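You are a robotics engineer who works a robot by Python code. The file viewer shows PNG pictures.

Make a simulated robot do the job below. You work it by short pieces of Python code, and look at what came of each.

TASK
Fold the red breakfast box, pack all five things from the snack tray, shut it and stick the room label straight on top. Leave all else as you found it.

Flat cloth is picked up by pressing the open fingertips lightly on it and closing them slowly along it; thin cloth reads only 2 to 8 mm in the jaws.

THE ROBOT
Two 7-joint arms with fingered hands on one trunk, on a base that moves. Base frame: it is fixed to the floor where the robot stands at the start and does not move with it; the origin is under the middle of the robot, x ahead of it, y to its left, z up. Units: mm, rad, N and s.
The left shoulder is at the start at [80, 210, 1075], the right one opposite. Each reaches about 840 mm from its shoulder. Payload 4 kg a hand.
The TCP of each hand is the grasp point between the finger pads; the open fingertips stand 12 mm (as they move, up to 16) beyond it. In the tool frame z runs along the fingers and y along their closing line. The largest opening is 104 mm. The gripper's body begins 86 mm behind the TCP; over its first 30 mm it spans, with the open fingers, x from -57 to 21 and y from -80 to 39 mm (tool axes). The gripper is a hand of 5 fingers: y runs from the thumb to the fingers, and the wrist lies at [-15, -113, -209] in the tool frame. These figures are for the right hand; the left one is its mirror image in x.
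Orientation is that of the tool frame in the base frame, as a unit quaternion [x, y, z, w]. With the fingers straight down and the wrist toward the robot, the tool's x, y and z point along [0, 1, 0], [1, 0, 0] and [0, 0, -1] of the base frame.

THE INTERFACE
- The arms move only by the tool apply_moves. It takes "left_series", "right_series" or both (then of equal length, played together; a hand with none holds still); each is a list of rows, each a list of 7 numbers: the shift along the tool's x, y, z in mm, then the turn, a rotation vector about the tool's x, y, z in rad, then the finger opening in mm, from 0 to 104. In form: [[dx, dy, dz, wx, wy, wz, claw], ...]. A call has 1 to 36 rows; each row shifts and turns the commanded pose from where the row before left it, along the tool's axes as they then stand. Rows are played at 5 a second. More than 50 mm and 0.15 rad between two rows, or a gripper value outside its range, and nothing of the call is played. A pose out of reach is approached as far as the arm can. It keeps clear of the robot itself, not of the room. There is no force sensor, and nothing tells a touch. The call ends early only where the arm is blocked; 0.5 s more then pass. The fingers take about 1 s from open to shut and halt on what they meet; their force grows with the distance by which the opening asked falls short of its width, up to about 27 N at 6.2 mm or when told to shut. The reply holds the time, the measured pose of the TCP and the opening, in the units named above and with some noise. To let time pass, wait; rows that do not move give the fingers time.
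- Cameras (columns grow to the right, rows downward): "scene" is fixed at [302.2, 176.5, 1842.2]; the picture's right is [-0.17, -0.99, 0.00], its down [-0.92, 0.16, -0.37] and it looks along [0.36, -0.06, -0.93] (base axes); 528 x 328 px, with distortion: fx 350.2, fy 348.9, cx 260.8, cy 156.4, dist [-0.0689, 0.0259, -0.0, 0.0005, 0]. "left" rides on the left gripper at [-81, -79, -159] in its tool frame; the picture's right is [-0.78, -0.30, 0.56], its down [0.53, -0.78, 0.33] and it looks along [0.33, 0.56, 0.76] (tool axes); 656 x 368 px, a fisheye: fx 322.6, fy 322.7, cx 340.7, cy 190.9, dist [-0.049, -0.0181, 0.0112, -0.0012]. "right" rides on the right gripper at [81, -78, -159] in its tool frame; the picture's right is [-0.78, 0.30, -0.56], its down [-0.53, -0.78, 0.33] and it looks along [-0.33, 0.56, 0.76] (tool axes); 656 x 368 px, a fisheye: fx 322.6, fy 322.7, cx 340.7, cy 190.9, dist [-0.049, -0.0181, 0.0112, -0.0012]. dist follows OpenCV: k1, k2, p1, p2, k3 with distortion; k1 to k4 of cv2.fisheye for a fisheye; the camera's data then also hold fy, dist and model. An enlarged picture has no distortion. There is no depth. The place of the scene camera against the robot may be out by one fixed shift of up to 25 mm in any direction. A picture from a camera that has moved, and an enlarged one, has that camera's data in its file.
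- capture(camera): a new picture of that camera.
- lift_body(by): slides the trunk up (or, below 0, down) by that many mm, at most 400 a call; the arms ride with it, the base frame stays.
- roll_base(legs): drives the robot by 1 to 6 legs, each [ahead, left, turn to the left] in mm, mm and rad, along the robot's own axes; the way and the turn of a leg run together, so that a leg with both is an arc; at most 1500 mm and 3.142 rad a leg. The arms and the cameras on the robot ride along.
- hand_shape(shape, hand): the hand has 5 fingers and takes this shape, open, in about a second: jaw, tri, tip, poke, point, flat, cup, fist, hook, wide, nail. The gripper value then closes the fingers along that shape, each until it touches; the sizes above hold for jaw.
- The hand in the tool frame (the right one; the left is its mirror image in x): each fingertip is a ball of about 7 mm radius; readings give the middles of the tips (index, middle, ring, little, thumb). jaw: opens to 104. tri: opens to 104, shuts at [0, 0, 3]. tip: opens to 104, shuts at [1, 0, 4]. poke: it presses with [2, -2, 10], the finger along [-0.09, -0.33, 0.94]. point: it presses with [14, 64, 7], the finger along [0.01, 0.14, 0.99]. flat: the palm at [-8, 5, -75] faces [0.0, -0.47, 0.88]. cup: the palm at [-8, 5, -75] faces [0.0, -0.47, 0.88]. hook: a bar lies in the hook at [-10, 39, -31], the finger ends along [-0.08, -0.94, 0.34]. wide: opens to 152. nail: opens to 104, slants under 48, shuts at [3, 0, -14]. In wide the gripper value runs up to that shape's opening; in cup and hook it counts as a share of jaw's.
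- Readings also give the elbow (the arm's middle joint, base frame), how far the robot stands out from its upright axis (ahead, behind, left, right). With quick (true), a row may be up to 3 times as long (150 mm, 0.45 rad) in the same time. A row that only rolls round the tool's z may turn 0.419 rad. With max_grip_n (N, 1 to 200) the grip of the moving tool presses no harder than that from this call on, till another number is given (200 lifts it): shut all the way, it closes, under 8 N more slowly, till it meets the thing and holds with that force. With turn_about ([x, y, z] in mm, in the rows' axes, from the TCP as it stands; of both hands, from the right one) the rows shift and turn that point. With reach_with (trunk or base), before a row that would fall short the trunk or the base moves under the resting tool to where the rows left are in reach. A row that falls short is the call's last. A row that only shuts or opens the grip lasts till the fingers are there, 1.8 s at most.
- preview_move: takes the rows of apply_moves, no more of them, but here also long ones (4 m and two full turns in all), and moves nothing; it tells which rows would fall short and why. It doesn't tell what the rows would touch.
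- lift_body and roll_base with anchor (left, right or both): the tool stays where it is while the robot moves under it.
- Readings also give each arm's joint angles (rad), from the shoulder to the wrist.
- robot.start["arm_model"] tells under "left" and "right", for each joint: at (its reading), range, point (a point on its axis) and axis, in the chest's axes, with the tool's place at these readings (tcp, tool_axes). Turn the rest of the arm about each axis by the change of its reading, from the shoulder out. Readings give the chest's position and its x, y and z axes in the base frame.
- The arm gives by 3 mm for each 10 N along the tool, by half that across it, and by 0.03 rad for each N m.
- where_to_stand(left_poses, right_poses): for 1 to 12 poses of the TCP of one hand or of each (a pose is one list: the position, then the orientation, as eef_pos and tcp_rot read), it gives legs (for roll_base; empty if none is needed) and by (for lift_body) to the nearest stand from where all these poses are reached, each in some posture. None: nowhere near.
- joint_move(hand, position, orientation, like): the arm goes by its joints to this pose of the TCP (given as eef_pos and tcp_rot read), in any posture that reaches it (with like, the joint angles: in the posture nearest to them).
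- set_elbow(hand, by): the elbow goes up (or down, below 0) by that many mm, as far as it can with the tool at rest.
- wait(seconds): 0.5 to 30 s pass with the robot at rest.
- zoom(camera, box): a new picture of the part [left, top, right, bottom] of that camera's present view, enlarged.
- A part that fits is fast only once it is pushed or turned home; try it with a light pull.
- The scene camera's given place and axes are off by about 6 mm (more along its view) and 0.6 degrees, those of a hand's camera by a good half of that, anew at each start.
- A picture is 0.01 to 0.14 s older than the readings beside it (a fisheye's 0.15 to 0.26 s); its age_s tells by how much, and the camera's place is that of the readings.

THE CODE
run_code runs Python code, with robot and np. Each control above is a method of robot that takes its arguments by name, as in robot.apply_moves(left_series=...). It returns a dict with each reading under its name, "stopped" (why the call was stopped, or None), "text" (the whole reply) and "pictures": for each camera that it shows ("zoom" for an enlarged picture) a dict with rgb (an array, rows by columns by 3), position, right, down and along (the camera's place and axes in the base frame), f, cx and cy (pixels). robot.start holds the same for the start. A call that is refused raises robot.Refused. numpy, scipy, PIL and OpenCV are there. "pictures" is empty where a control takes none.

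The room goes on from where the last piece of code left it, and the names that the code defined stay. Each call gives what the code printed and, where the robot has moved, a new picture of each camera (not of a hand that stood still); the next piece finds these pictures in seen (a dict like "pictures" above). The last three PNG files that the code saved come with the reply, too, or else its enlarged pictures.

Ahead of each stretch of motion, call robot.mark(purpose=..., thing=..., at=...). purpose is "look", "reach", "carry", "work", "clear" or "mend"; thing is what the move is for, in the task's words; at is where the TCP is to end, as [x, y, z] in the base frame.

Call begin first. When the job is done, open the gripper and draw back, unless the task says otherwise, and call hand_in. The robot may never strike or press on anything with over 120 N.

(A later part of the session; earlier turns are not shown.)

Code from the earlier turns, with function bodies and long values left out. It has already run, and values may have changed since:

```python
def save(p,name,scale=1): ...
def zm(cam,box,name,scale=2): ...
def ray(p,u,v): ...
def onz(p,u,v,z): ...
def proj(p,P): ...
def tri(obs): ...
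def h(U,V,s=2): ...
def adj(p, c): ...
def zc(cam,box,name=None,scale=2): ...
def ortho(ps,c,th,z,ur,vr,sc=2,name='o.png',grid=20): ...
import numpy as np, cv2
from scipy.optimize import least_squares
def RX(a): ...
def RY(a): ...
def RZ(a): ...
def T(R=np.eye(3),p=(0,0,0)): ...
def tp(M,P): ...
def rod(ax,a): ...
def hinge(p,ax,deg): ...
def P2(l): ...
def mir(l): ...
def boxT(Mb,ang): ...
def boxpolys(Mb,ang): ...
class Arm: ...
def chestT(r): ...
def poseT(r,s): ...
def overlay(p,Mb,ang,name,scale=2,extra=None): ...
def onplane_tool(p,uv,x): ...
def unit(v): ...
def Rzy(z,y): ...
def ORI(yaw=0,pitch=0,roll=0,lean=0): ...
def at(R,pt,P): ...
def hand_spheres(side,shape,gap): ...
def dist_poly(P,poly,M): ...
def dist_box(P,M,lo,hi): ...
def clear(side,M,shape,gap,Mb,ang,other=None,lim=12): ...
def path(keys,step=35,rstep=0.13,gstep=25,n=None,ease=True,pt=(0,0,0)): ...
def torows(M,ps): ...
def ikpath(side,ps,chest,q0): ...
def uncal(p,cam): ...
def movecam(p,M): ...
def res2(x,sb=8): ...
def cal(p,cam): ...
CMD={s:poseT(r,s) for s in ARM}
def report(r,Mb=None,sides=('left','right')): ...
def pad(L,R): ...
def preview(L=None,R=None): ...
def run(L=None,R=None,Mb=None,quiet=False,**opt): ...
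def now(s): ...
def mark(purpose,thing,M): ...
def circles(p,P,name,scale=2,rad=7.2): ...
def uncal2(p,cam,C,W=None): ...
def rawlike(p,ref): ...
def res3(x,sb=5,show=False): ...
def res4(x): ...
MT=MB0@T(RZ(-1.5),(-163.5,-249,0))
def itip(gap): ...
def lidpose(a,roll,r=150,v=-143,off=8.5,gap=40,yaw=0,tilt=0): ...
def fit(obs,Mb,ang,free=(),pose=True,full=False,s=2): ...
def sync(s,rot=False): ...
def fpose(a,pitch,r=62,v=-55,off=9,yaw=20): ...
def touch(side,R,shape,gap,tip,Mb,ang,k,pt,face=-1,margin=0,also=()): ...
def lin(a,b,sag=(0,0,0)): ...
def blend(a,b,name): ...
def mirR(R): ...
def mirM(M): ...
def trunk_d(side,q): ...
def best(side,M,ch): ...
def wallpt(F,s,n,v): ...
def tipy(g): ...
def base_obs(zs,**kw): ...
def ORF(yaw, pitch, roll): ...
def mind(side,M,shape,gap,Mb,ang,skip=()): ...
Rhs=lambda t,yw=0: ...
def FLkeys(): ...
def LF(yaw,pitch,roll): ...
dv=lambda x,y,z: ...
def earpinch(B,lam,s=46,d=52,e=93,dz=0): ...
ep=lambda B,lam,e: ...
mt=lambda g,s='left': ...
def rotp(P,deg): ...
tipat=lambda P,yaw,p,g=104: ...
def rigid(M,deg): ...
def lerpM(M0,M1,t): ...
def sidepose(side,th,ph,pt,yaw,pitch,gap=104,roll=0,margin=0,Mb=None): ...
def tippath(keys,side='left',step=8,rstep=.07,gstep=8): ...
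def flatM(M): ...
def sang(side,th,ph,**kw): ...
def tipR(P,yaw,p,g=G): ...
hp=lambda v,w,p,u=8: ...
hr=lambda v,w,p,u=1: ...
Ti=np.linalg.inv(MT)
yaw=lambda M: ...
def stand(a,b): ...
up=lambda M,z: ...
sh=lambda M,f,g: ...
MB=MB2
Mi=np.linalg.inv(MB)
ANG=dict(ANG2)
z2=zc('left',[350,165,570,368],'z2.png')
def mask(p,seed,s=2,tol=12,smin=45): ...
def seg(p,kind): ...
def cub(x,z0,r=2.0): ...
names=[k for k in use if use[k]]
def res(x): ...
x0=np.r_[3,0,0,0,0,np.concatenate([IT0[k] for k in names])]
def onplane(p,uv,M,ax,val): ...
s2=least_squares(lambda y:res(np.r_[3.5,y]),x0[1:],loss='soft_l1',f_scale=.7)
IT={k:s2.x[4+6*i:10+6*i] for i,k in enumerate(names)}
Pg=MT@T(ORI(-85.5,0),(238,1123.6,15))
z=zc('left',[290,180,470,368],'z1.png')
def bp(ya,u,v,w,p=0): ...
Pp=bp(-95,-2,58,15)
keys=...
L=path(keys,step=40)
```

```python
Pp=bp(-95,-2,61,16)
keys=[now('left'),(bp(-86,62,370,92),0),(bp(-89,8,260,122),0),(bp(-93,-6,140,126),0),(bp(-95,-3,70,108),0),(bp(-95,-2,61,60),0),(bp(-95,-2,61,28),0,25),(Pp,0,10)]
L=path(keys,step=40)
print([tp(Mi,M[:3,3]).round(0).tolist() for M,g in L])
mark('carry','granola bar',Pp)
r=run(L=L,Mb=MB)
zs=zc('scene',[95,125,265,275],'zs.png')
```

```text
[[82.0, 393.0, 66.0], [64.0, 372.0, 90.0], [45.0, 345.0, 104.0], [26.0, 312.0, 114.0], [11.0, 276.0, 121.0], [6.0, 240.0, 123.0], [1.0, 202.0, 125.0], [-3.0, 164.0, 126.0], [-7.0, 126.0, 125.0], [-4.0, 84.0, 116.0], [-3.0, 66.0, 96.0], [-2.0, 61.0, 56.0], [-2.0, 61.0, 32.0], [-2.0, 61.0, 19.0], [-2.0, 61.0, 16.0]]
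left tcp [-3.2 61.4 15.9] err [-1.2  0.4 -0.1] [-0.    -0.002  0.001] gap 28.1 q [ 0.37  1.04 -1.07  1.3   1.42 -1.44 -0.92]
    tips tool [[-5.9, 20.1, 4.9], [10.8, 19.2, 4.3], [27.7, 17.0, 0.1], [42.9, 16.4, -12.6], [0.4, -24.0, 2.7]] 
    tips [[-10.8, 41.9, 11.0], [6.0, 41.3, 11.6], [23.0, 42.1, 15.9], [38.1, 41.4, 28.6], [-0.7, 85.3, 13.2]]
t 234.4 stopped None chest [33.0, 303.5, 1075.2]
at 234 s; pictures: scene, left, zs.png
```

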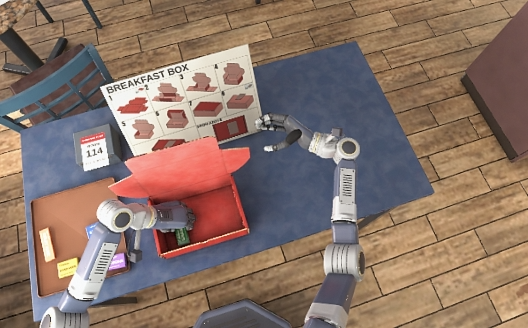

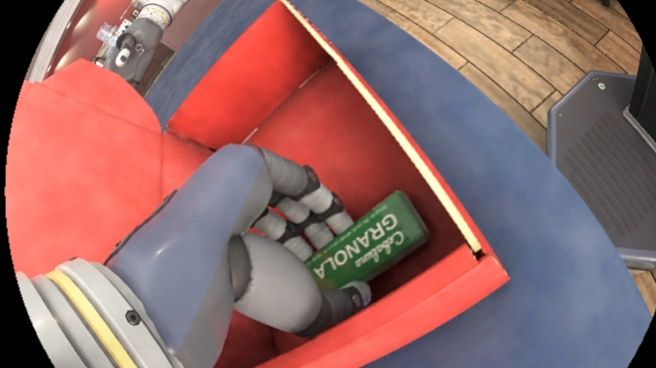

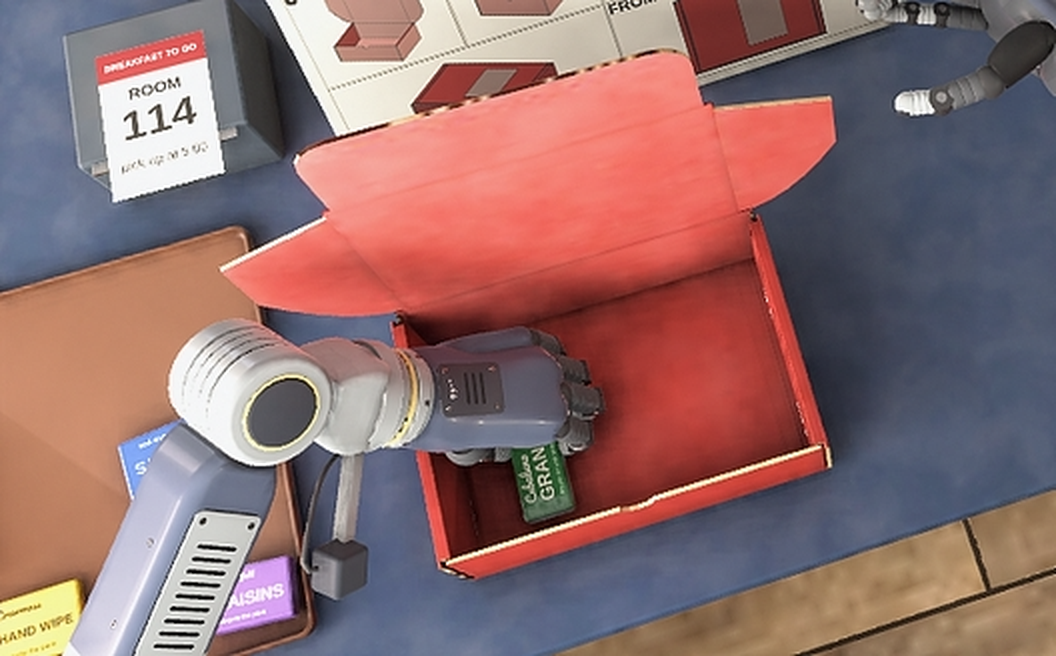

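```python
print('rim top',[onplane(z2,q,MT,2,12).round(1).tolist() for q in ((5,1185),(660,1045),(1305,920))])
print('rim foot',[onplane(z2,q,MT,2,4).round(1).tolist() for q in ((5,1150),(660,1005),(1305,880))])
print('fruit',[onplane(z,q,MT,2,12).round(1).tolist() for q in ((487,985),(590,1272),(1300,562))])
print('fruit',[onplane(z2,q,MT,2,12).round(1).tolist() for q in ((97,840),(160,1012),(577,607),(690,790))])
Pf=MT@T(ORI(-84,0),(208.5,1181,15))
keys=[(CMD['left'],42),(bp(-95,-2,61,60),42),(bp(-95,-4,70,106),42),(bp(-92,-6,140,122),42),(bp(-88,8,270,116),42),(bp(-84,52,420,84),41),(up(Pf,32),40),(up(Pf,9),39,20),(Pf,39,10)]
L=[(CMD['left'],42)]+path(keys,step=44)
print([tp(Mi,M[:3,3]).round(0).tolist() for M,g in L])
print([clear('left',M,'jaw',g,MB,ANG,lim=10) for M,g in L])
preview(L=L)
```

```text
rim top [[298.0, 1220.9, 12.0], [180.1, 1220.9, 12.0], [103.3, 1222.1, 12.0]]
rim foot [[302.0, 1216.8, 4.0], [179.1, 1217.3, 4.0], [99.6, 1219.3, 4.0]]
fruit [[260.5, 1172.7, 12.0], [256.9, 1201.0, 12.0], [162.7, 1161.6, 12.0]]
fruit [[261.0, 1173.0, 12.0], [257.8, 1201.7, 12.0], [162.7, 1162.9, 12.0], [160.0, 1191.8, 12.0]]
[[-2.0, 61.0, 16.0], [-2.0, 61.0, 36.0], [-2.0, 62.0, 77.0], [-4.0, 74.0, 109.0], [-7.0, 113.0, 120.0], [-5.0, 155.0, 122.0], [-1.0, 194.0, 121.0], [4.0, 234.0, 119.0], [8.0, 273.0, 116.0], [17.0, 312.0, 112.0], [29.0, 351.0, 105.0], [42.0, 388.0, 96.0], [52.0, 421.0, 83.0], [61.0, 455.0, 56.0], [62.0, 458.0, 33.0], [62.0, 458.0, 19.0], [62.0, 458.0, 15.0]]
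[[('base', 'mtip', 1.8), ('table', 'mtip', 4.8)], [], [], [], [], [], [], [], [], [], [], [], [], [], [], [('table', 'mtip', 7.7)], [('table', 'mtip', 3.8)]]
17 rows: every row is in reach
left fingertips at the last pose, as now bent (base frame): [[537.0, 755.0, 791.0], [553.0, 760.0, 791.0], [570.0, 765.0, 795.0], [583.0, 770.0, 807.0], [533.0, 800.0, 792.0]]
at 234 s; pictures: scene
```

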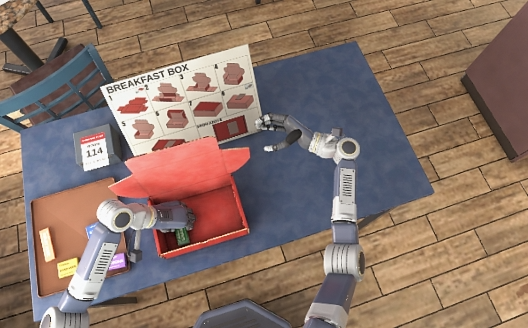

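```python
mark('clear','granola bar',bp(-95,-4,70,106))
r=run(L=L[:1],Mb=MB,quiet=True)
mark('reach','fruit bar',Pf)
r=run(L=L[1:],Mb=MT)
z=zc('left',[290,180,470,368],'z1.png')
zs=zc('scene',[95,125,265,275],'zs.png')
```

```text
left tcp [ 207.2 1182.6   15.4] err [-1.3  1.6  0.4] [ 0.     0.    -0.003] gap 40.2 q [ 0.74  1.31 -0.89  0.43  1.47 -1.76 -1.8 ]
    tips tool [[-5.6, 27.3, 4.7], [10.7, 26.9, 4.6], [28.2, 28.3, 1.0], [42.5, 29.7, -12.4], [0.0, -27.5, 2.4]] 
    tips [[204.4, 1154.8, 10.7], [220.5, 1156.9, 10.8], [238.1, 1157.3, 14.4], [252.5, 1157.4, 27.8], [204.4, 1209.9, 13.0]]
t 239.0 stopped None chest [32.1, 305.7, 1077.3]
at 239 s; pictures: scene, left, z1.png, zs.png
```

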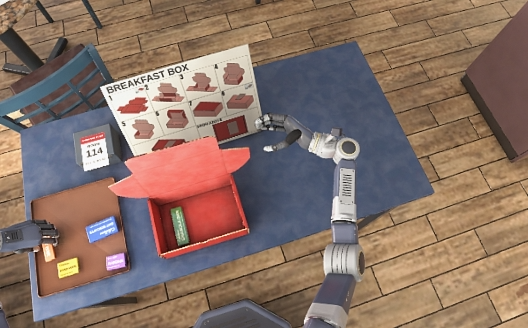

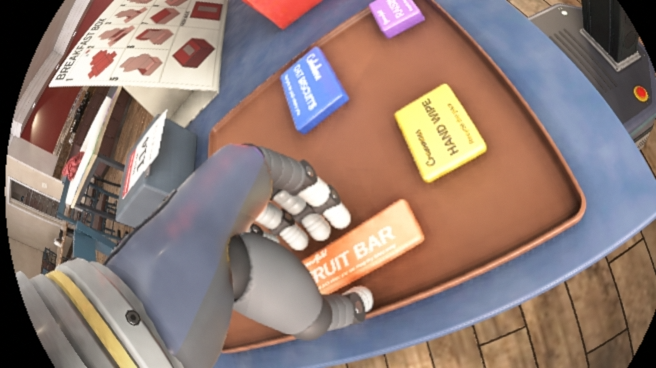

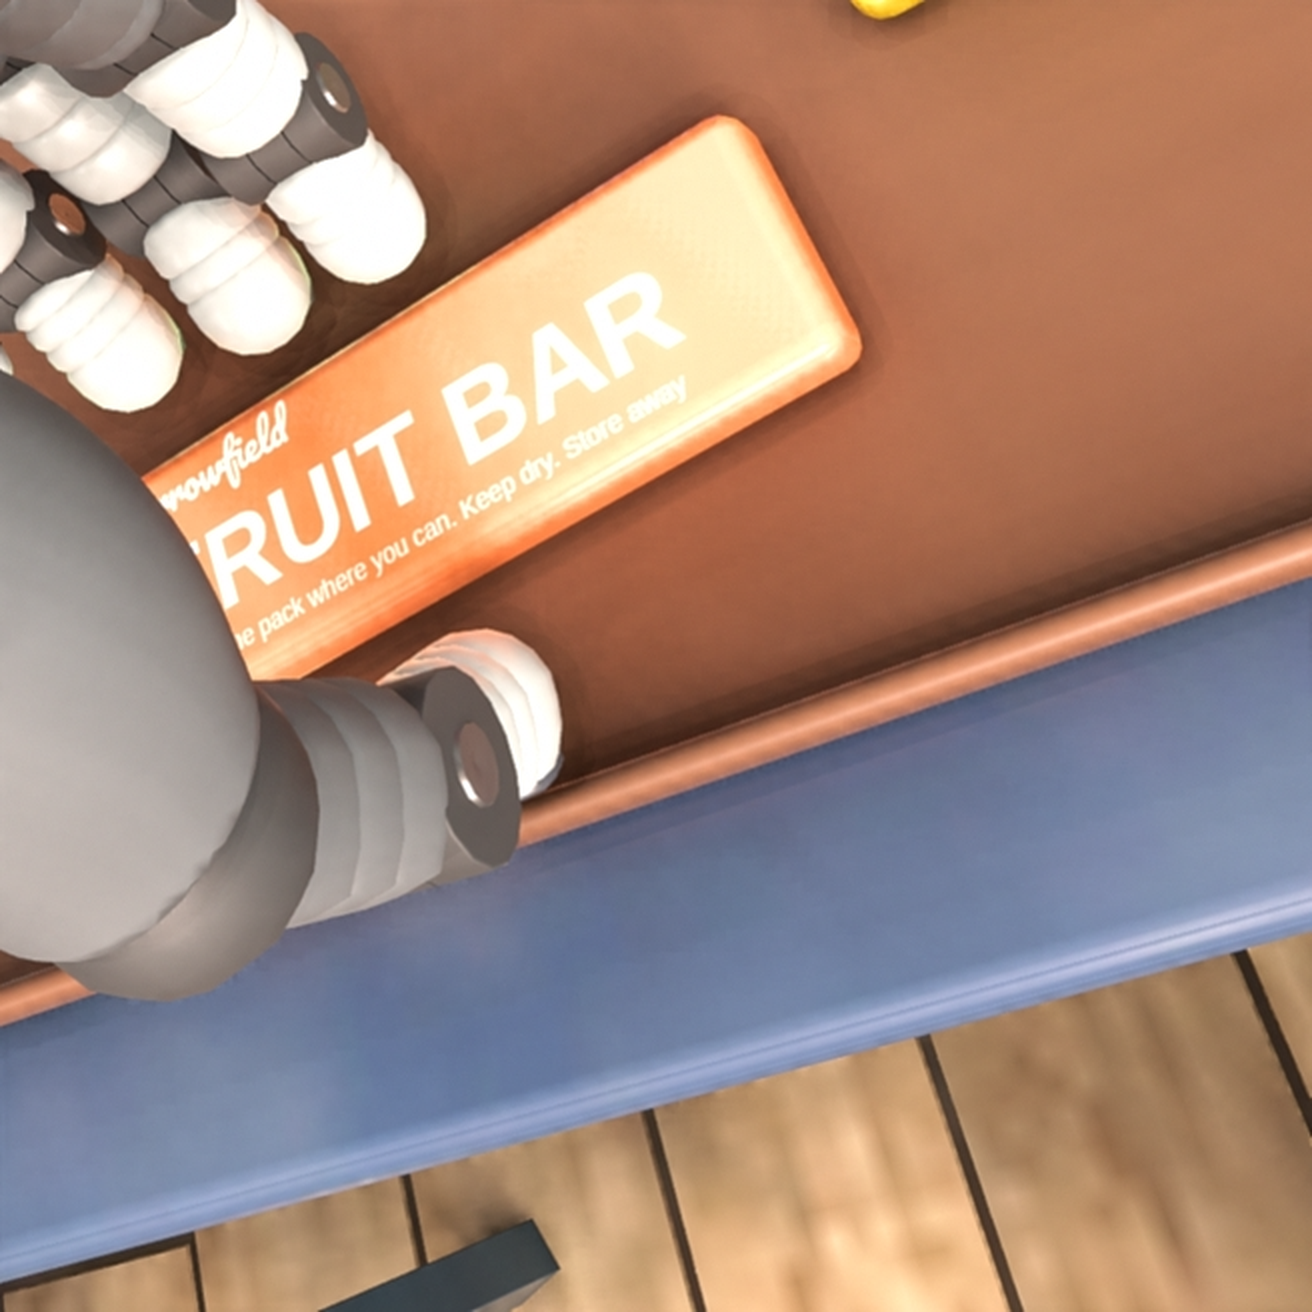

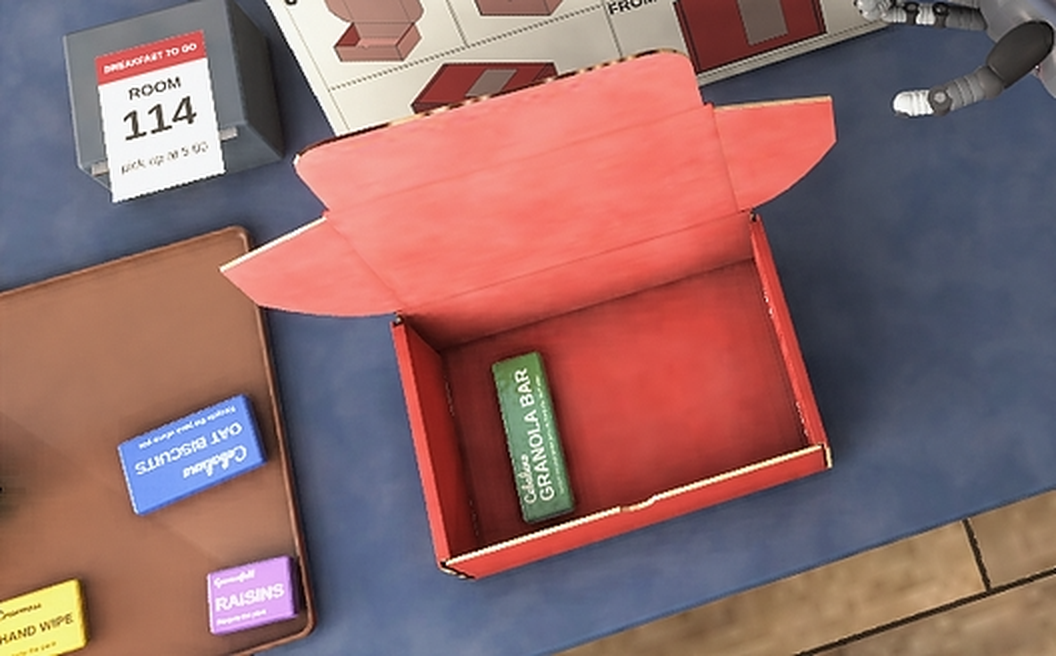

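```python
zlabB=zc('left',[100,95,215,235],'z2.png')
print('granola in box',[onplane(zs,q,MB,2,16).round(1).tolist() for q in ((492,362),(536,351),(568,511),(524,523))])
r=run(L=[(CMD['left'],0)],Mb=MT)
mark('carry','fruit bar',MB@T(p=(0,8,15)))
L=path([now('left'),(up(Pf,10),0),(up(Pf,35),0)],step=14)
r=run(L=L,Mb=MT)
z=zc('left',[290,180,470,368],'z1.png')
```

```text
granola in box [[58.1, 80.0, 16.0], [56.6, 48.8, 16.0], [-57.9, 52.2, 16.0], [-56.8, 82.3, 16.0]]
left tcp [ 206.2 1184.5   16.8] err [-2.3  3.5  1.8] [ 0.004 -0.    -0.003] gap 27.2 q [ 0.75  1.31 -0.89  0.43  1.47 -1.76 -1.8 ]
    tips tool [[-6.2, 20.5, 3.6], [11.1, 19.7, 4.1], [27.8, 18.2, 0.9], [42.4, 23.2, -11.8], [0.0, -23.9, 3.6]] 
    tips [[202.1, 1163.5, 13.1], [219.3, 1166.1, 12.6], [235.7, 1169.3, 15.8], [250.7, 1165.7, 28.5], [203.8, 1208.3, 13.3]]
t 239.7 stopped None chest [31.6, 305.7, 1077.3]
left tcp [ 206.2 1181.5   50.4] err [-2.3  0.5  0.4] [ 0.002 -0.    -0.003] gap 21.3 q [ 0.77  1.36 -0.92  0.49  1.54 -1.81 -1.73]
    tips tool [[-5.7, 18.6, 4.1], [11.7, 18.3, 4.2], [27.5, 13.1, -0.3], [43.0, 14.6, -12.6], [-1.1, -20.9, 3.7]] 
    tips [[202.4, 1162.4, 46.3], [219.7, 1164.5, 46.2], [234.9, 1171.3, 50.7], [250.5, 1171.3, 63.0], [203.0, 1202.2, 46.7]]
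t 241.7 stopped None chest [31.8, 304.4, 1073.4]
at 242 s; pictures: scene, left, z2.png, z1.png
```

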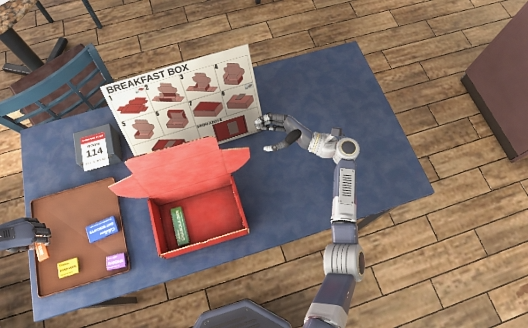

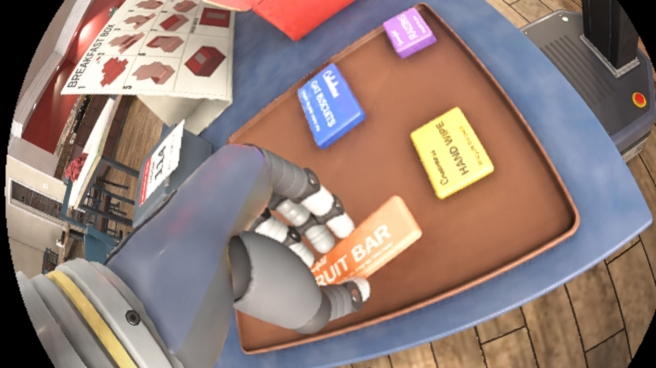

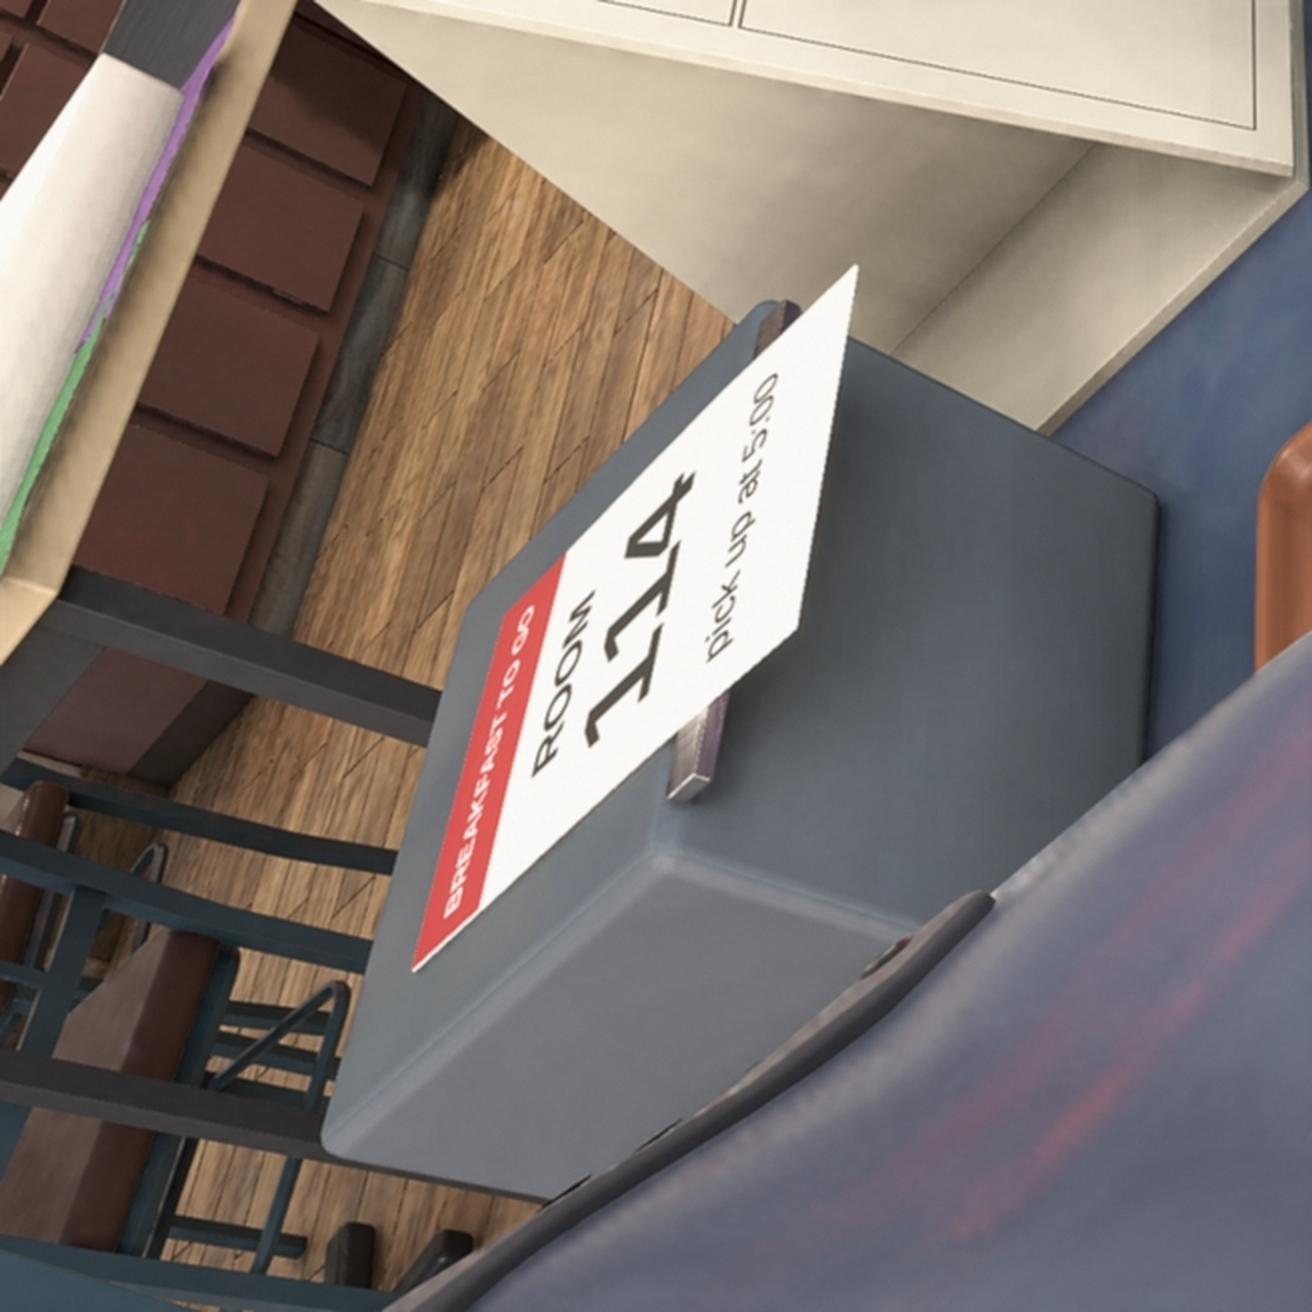

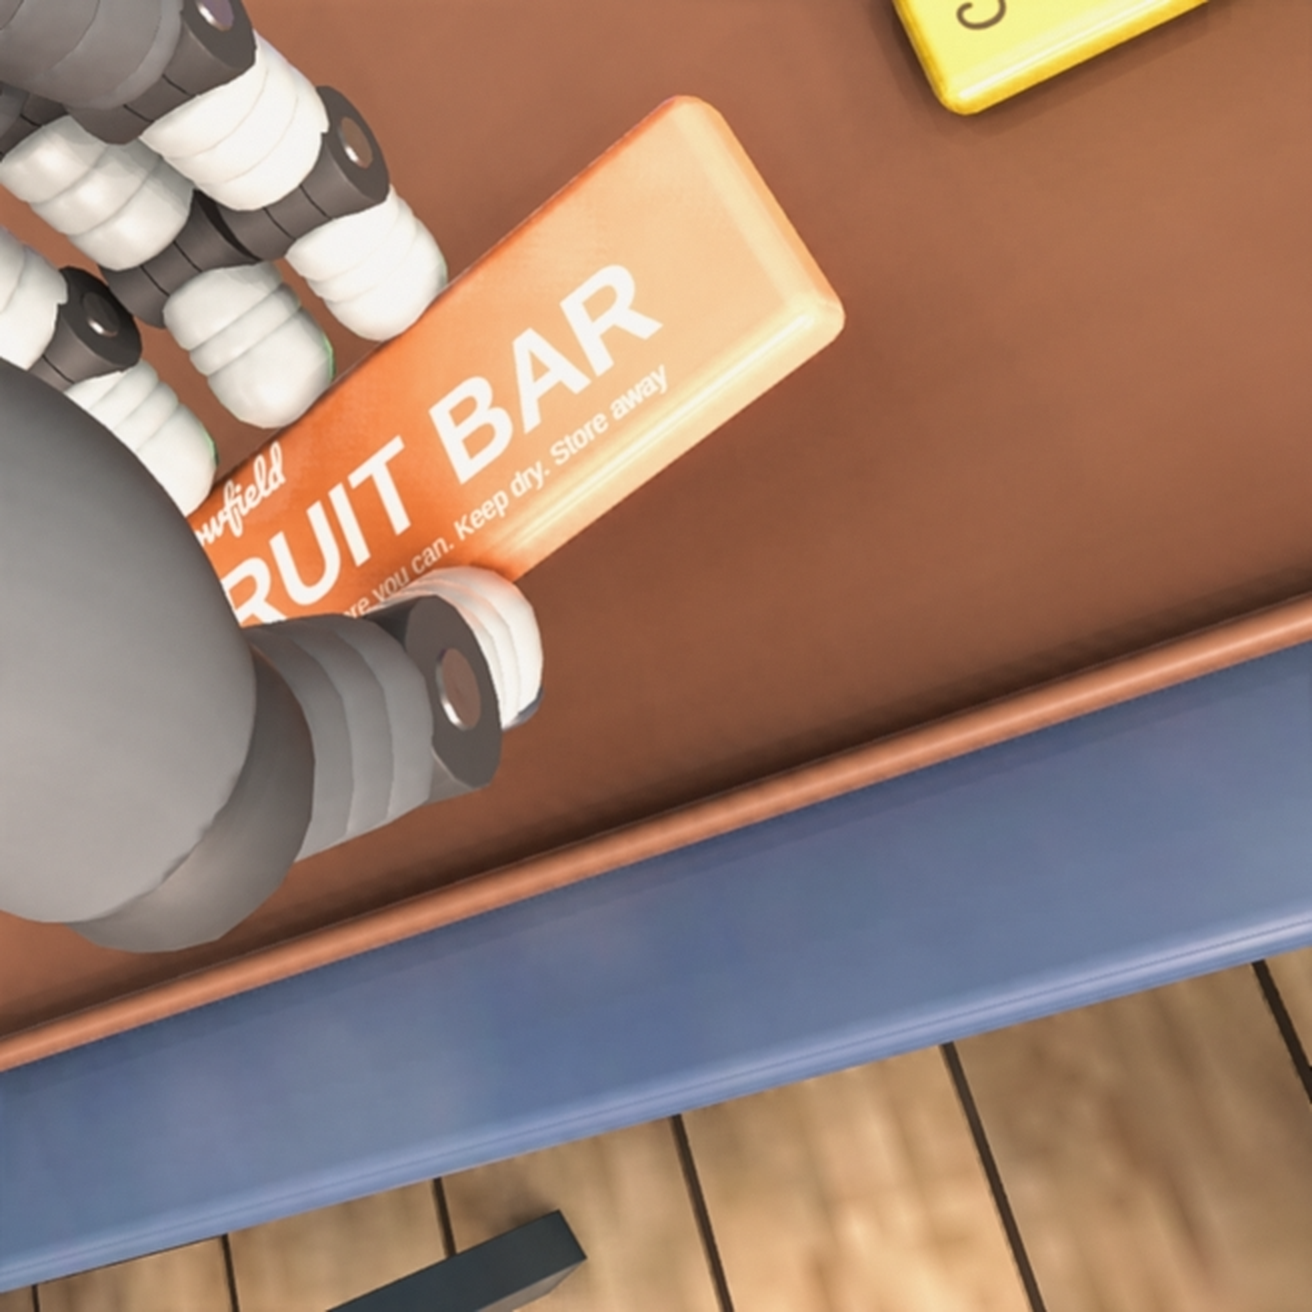

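```python
Pp=bp(-97,-2,10,16.5)
keys=[now('left'),(bp(-85,46,425,90),0),(bp(-89,8,280,121),0),(bp(-93,-5,140,127),0),(bp(-96,-3,26,104),0),(bp(-97,-2,10,58),0),(bp(-97,-2,10,28),0,25),(Pp,0,10)]
L=path(keys,step=42)
print([tp(Mi,M[:3,3]).round(0).tolist() for M,g in L])
print([clear('left',M,'jaw',25,MB,ANG,lim=10) for M,g in L])
preview(L=L)
mark('carry','fruit bar',Pp)
r=run(L=L,Mb=MB)
z=zc('left',[290,170,470,368],'z1.png')
```

```text
[[56.0, 447.0, 68.0], [44.0, 420.0, 92.0], [33.0, 385.0, 104.0], [21.0, 345.0, 113.0], [12.0, 304.0, 119.0], [6.0, 263.0, 122.0], [2.0, 223.0, 125.0], [-2.0, 182.0, 126.0], [-5.0, 141.0, 127.0], [-6.0, 97.0, 124.0], [-4.0, 53.0, 115.0], [-3.0, 24.0, 102.0], [-2.0, 10.0, 61.0], [-2.0, 10.0, 34.0], [-2.0, 10.0, 20.0], [-2.0, 10.0, 16.0]]
[[], [], [], [], [], [], [], [], [], [], [], [], [], [], [('base', 'mtip', 5.5), ('table', 'mtip', 8.5)], [('base', 'mtip', 2.3), ('table', 'mtip', 5.3)]]
16 rows: every row is in reach
left fingertips at the last pose, as now bent (base frame): [[523.0, 304.0, 792.0], [541.0, 305.0, 792.0], [556.0, 310.0, 796.0], [572.0, 308.0, 808.0], [529.0, 344.0, 793.0]]
left tcp [-4.3 10.4 17.8] err [-2.3  0.4  1.3] [-0.    -0.004 -0.   ] gap 20.7 q [ 0.23  1.09 -1.1   1.21  1.44 -1.37 -0.9 ]
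    tips tool [[-5.7, 18.6, 4.1], [11.3, 17.3, 3.7], [27.7, 12.9, -0.3], [43.0, 14.6, -12.6], [-0.9, -22.1, 2.1]] 
    tips [[-12.2, -7.4, 13.7], [4.8, -8.2, 14.1], [21.6, -5.8, 18.2], [36.6, -9.4, 30.6], [-2.5, 32.4, 15.7]]
t 245.3 stopped None chest [31.7, 304.1, 1078.7]
at 245 s; pictures: scene, left, z1.png
```

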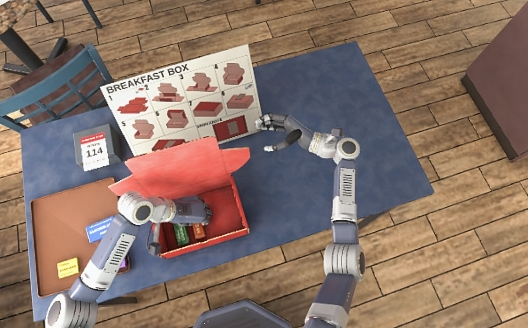

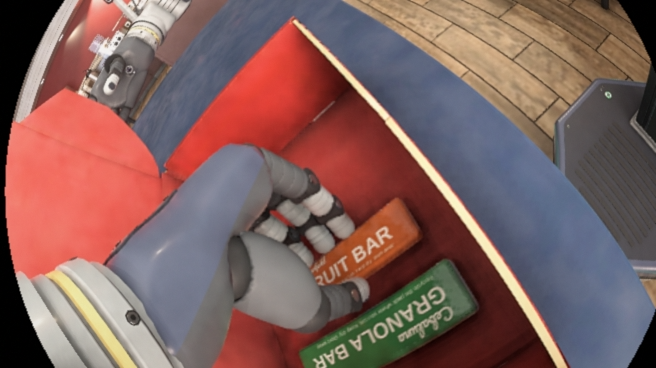

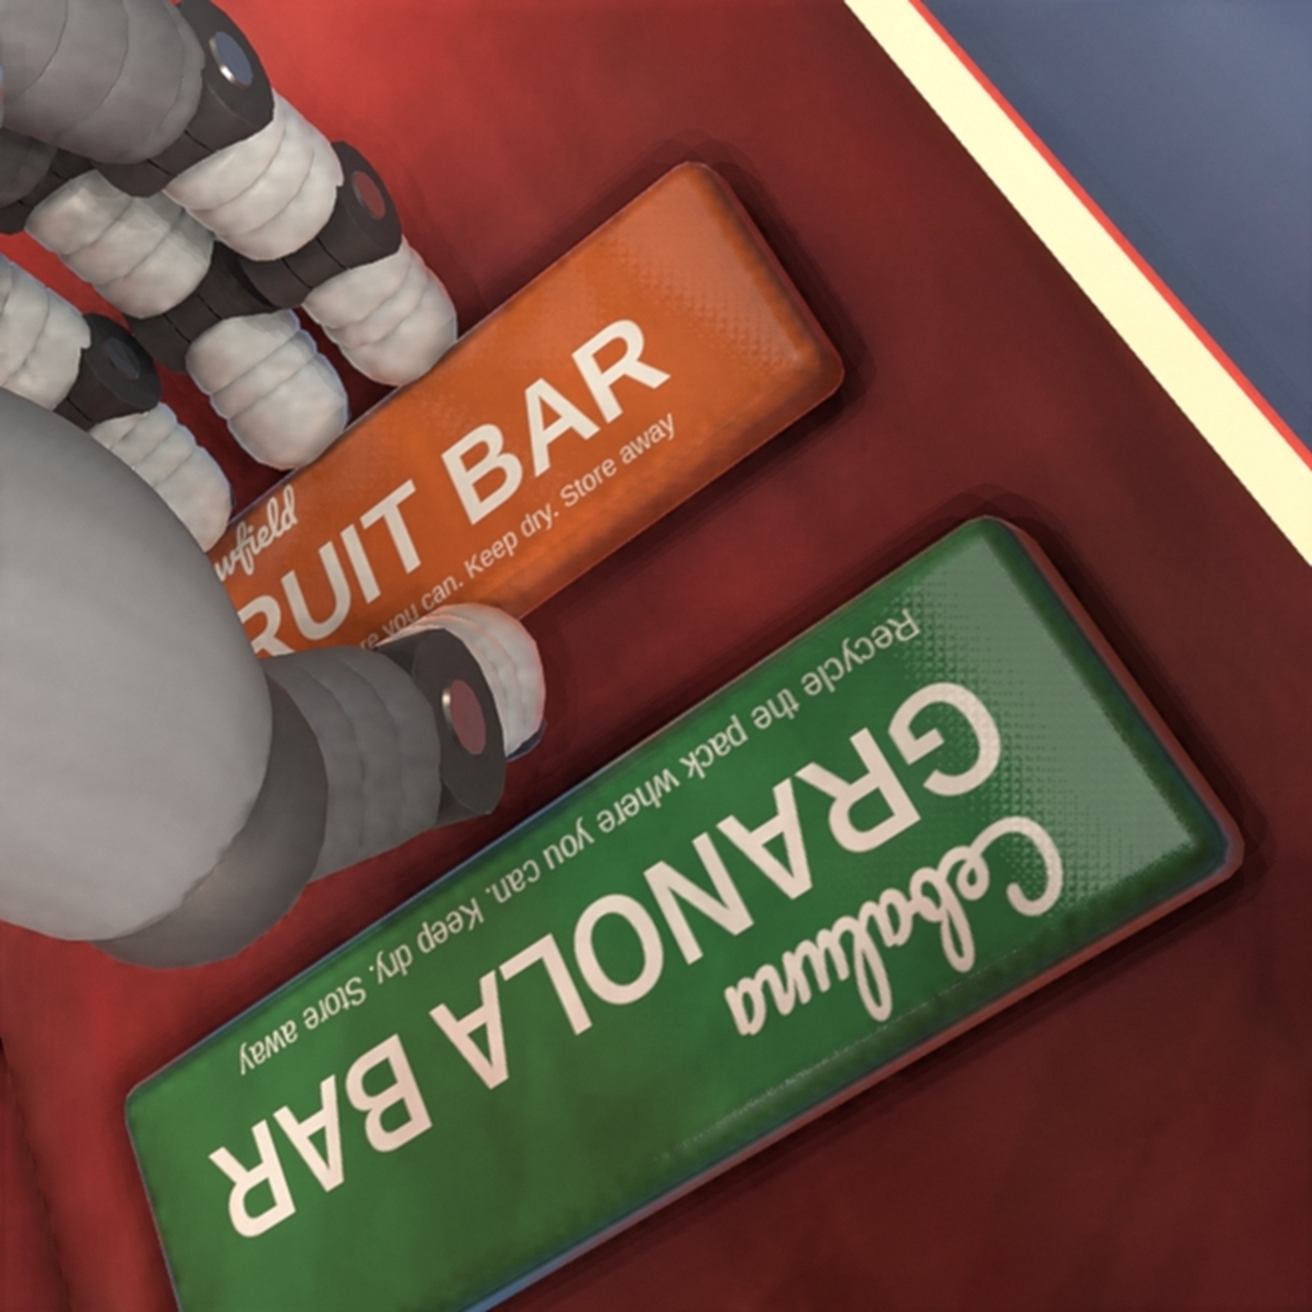

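```python
Pb=MT@T(ORI(6,0),(207.5,1011,15.3))
keys=[(CMD['left'],35),(bp(-97,-2,10,60),35),(bp(-88,-4,22,108),38),(bp(-62,-8,90,125),45),(bp(-34,-4,175,122),54),(bp(-10,22,255,98),61),(up(Pb,38),63),(up(Pb,9),63,20),(Pb,63,10)]
L=[(CMD['left'],35)]+path(keys,step=42,rstep=.145)
print([tp(Mi,M[:3,3]).round(0).tolist() for M,g in L])
print([clear('left',M,'jaw',g,MB,ANG,lim=14) for M,g in L])
preview(L=L)
for u in (0,10,20,28): print(u,clear('left',bp(0,u,-60,16),'jaw',62,MB,ANG,lim=20))
```

```text
[[-2.0, 10.0, 16.0], [-2.0, 10.0, 38.0], [-2.0, 13.0, 82.0], [-4.0, 26.0, 111.0], [-6.0, 45.0, 119.0], [-8.0, 69.0, 124.0], [-8.0, 93.0, 125.0], [-8.0, 117.0, 125.0], [-7.0, 143.0, 124.0], [-5.0, 169.0, 122.0], [0.0, 196.0, 119.0], [9.0, 226.0, 111.0], [20.0, 252.0, 100.0], [41.0, 274.0, 81.0], [62.0, 288.0, 56.0], [62.0, 288.0, 35.0], [62.0, 288.0, 20.0], [62.0, 288.0, 15.0]]
[[('base', 'mtip', 2.3), ('table', 'mtip', 5.3)], [], [], [], [], [], [], [], [], [], [], [], [], [], [], [], [('table', 'mtip', 8.3)], [('table', 'mtip', 4.1)]]
18 rows: every row is in reach
left fingertips at the last pose, as now bent (base frame): [[579.0, 606.0, 791.0], [573.0, 622.0, 791.0], [566.0, 638.0, 795.0], [564.0, 653.0, 807.0], [538.0, 603.0, 792.0]]
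0 [('base', 'mtip', 1.8), ('table', 'mtip', 4.8)]
10 [('base', 'mtip', 1.8), ('B', 'm1', 14.1), ('table', 'mtip', 4.8)]
20 [('base', 'mtip', 1.8), ('B', 'm1', 4.1), ('lid', 'm0', 17.8), ('table', 'mtip', 4.8)]
28 [('base', 'mtip', 1.8), ('B', 'm1', -3.8), ('lid', 'm0', 10.4), ('table', 'mtip', 4.8)]
at 245 s; pictures: scene
```

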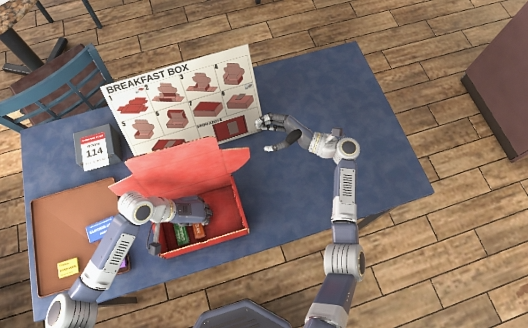

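```python
mark('clear','fruit bar',bp(-88,-4,22,108))
r=run(L=L[:1],Mb=MB,quiet=True)
mark('reach','oat biscuits',Pb)
r=run(L=L[1:],Mb=MT)
z=zc('left',[270,170,470,368],'z1.png')
zs=zc('scene',[95,125,265,275],'zs.png')
```

```text
left tcp [ 206.7 1013.8   16.8] err [-0.8  2.8  1.5] [-0.003 -0.003 -0.002] gap 61.5 q [ 0.88  0.95 -1.23  1.67  0.55 -1.39  0.66]
    tips tool [[-5.9, 38.6, 3.2], [11.2, 39.2, 3.4], [27.0, 38.3, 0.4], [43.5, 40.7, -11.5], [0.5, -38.6, 2.9]] 
    tips [[245.7, 1011.9, 13.7], [244.5, 1028.9, 13.5], [242.0, 1044.6, 16.4], [242.6, 1061.2, 28.3], [168.2, 1010.3, 13.8]]
t 251.2 stopped None chest [32.3, 304.9, 1075.7]
at 251 s; pictures: scene, left, z1.png, zs.png
```

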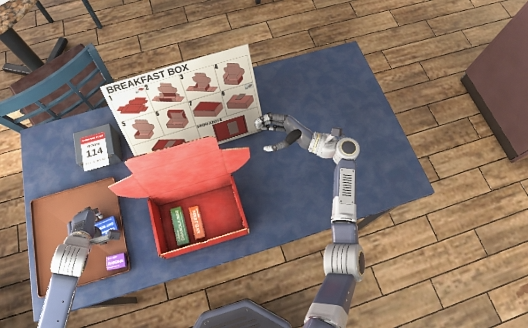

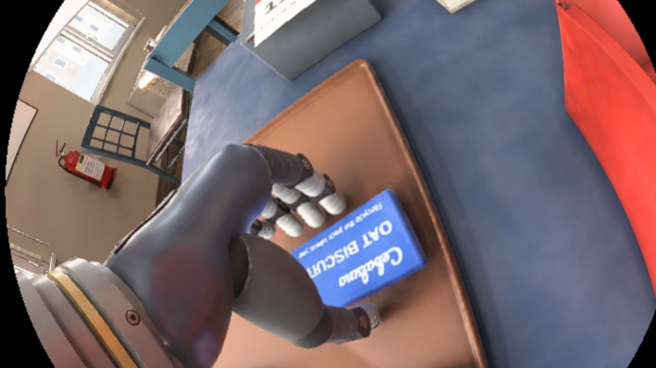

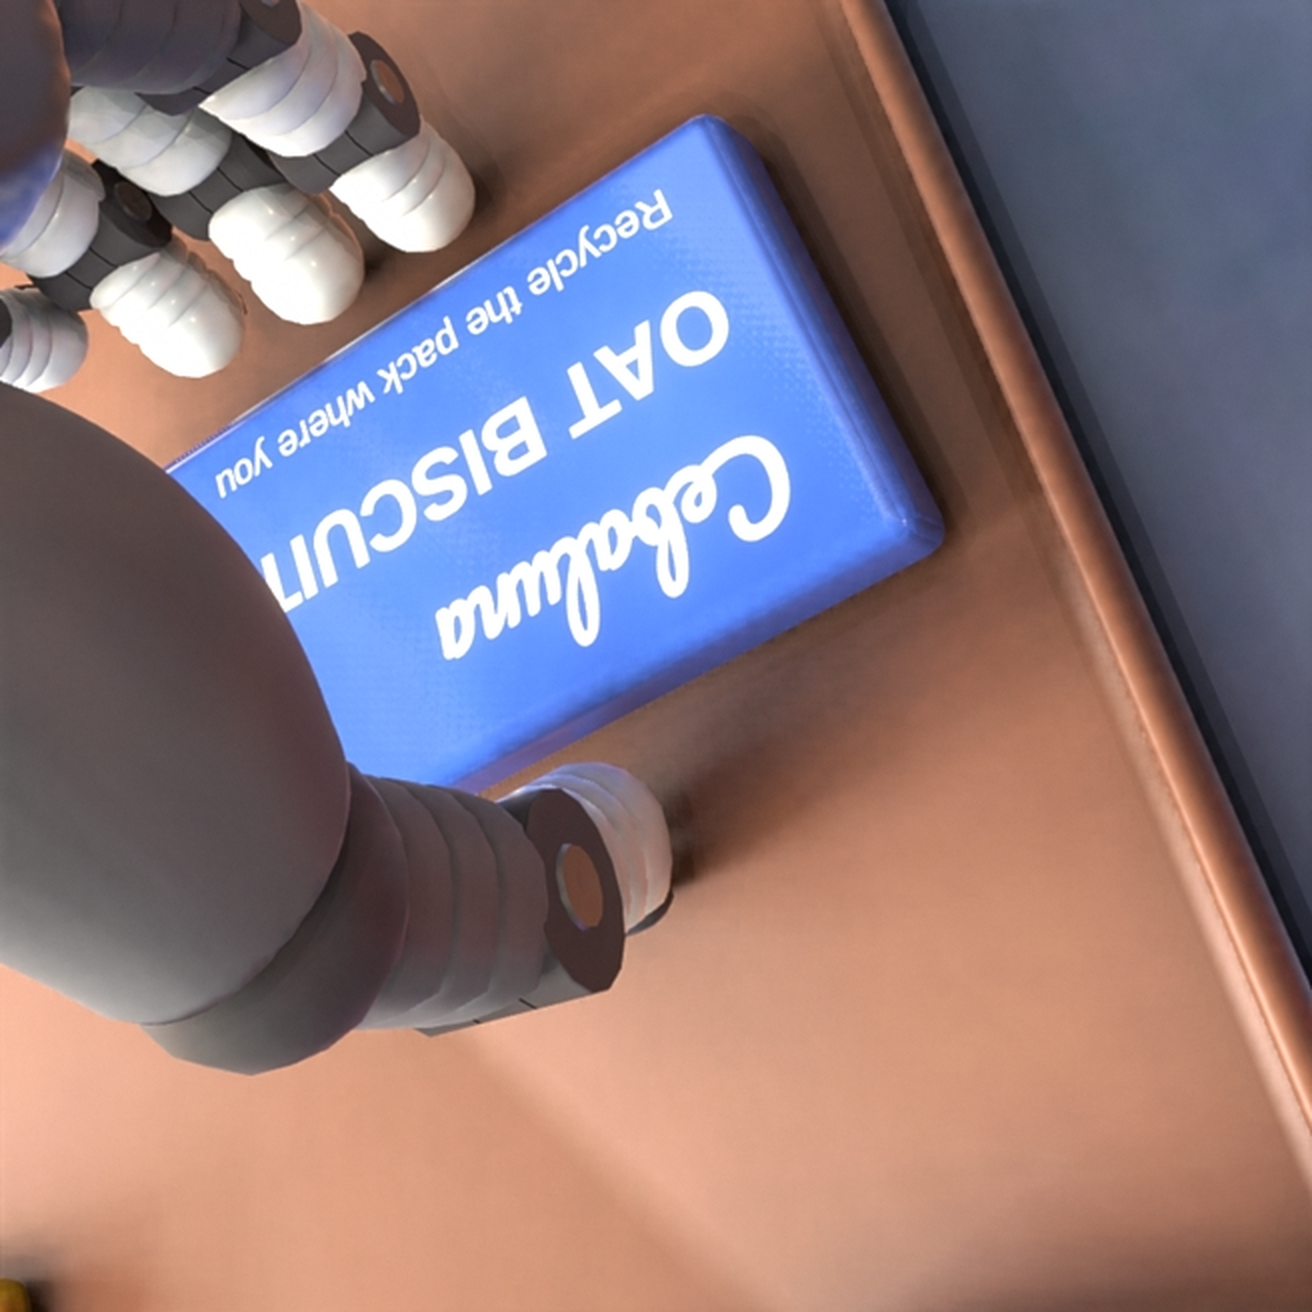

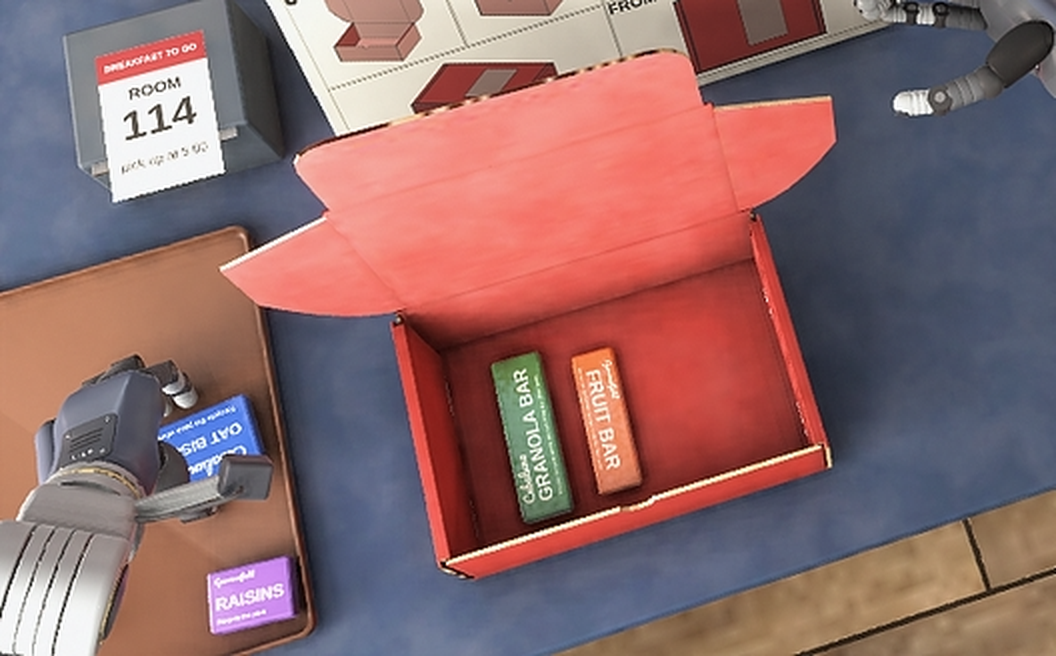

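```python
print('fruit in box',[onplane(zs,q,MB,2,13).round(1).tolist() for q in ((571,355),(609,347),(638,485),(600,494))])
r=run(L=[(CMD['left'],0)],Mb=MT)
mark('carry','oat biscuits',MB@T(p=(8,-58,16)))
L=path([now('left'),(up(Pb,10),0),(up(Pb,35),0)],step=14)
r=run(L=L,Mb=MT)
z=zc('left',[270,170,470,368],'z1.png')
```

```text
fruit in box [[47.4, 26.3, 13.0], [45.0, -0.6, 13.0], [-54.6, 3.1, 13.0], [-52.7, 29.3, 13.0]]
left tcp [ 206.8 1013.5   17.1] err [-0.7  2.5  1.8] [-0.004 -0.004 -0.002] gap 49.2 q [ 0.88  0.95 -1.23  1.67  0.55 -1.39  0.66]
    tips tool [[-5.4, 30.7, 2.8], [10.6, 31.1, 3.9], [28.2, 30.2, -0.2], [42.5, 31.3, -11.7], [0.2, -33.9, 2.8]] 
    tips [[237.9, 1011.3, 14.4], [236.7, 1027.3, 13.3], [234.0, 1044.7, 17.3], [233.6, 1059.1, 28.7], [173.1, 1010.2, 14.2]]
t 252.1 stopped None chest [32.4, 304.8, 1075.7]
left tcp [ 205.1 1010.6   49.7] err [-2.4 -0.4 -0.6] [-0.003 -0.003 -0.002] gap 45.7 q [ 0.85  1.02 -1.17  1.7   0.6  -1.47  0.67]
    tips tool [[-5.7, 29.3, 4.1], [11.4, 30.4, 3.9], [27.9, 30.4, 0.6], [42.9, 27.3, -11.8], [-0.8, -32.6, 2.8]] 
    tips [[234.9, 1008.0, 45.7], [234.2, 1025.1, 45.8], [232.5, 1041.5, 49.1], [227.9, 1056.2, 61.4], [172.8, 1006.5, 46.8]]
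t 253.3 stopped None chest [32.5, 304.9, 1075.7]
at 253 s; pictures: scene, left, z1.png
```

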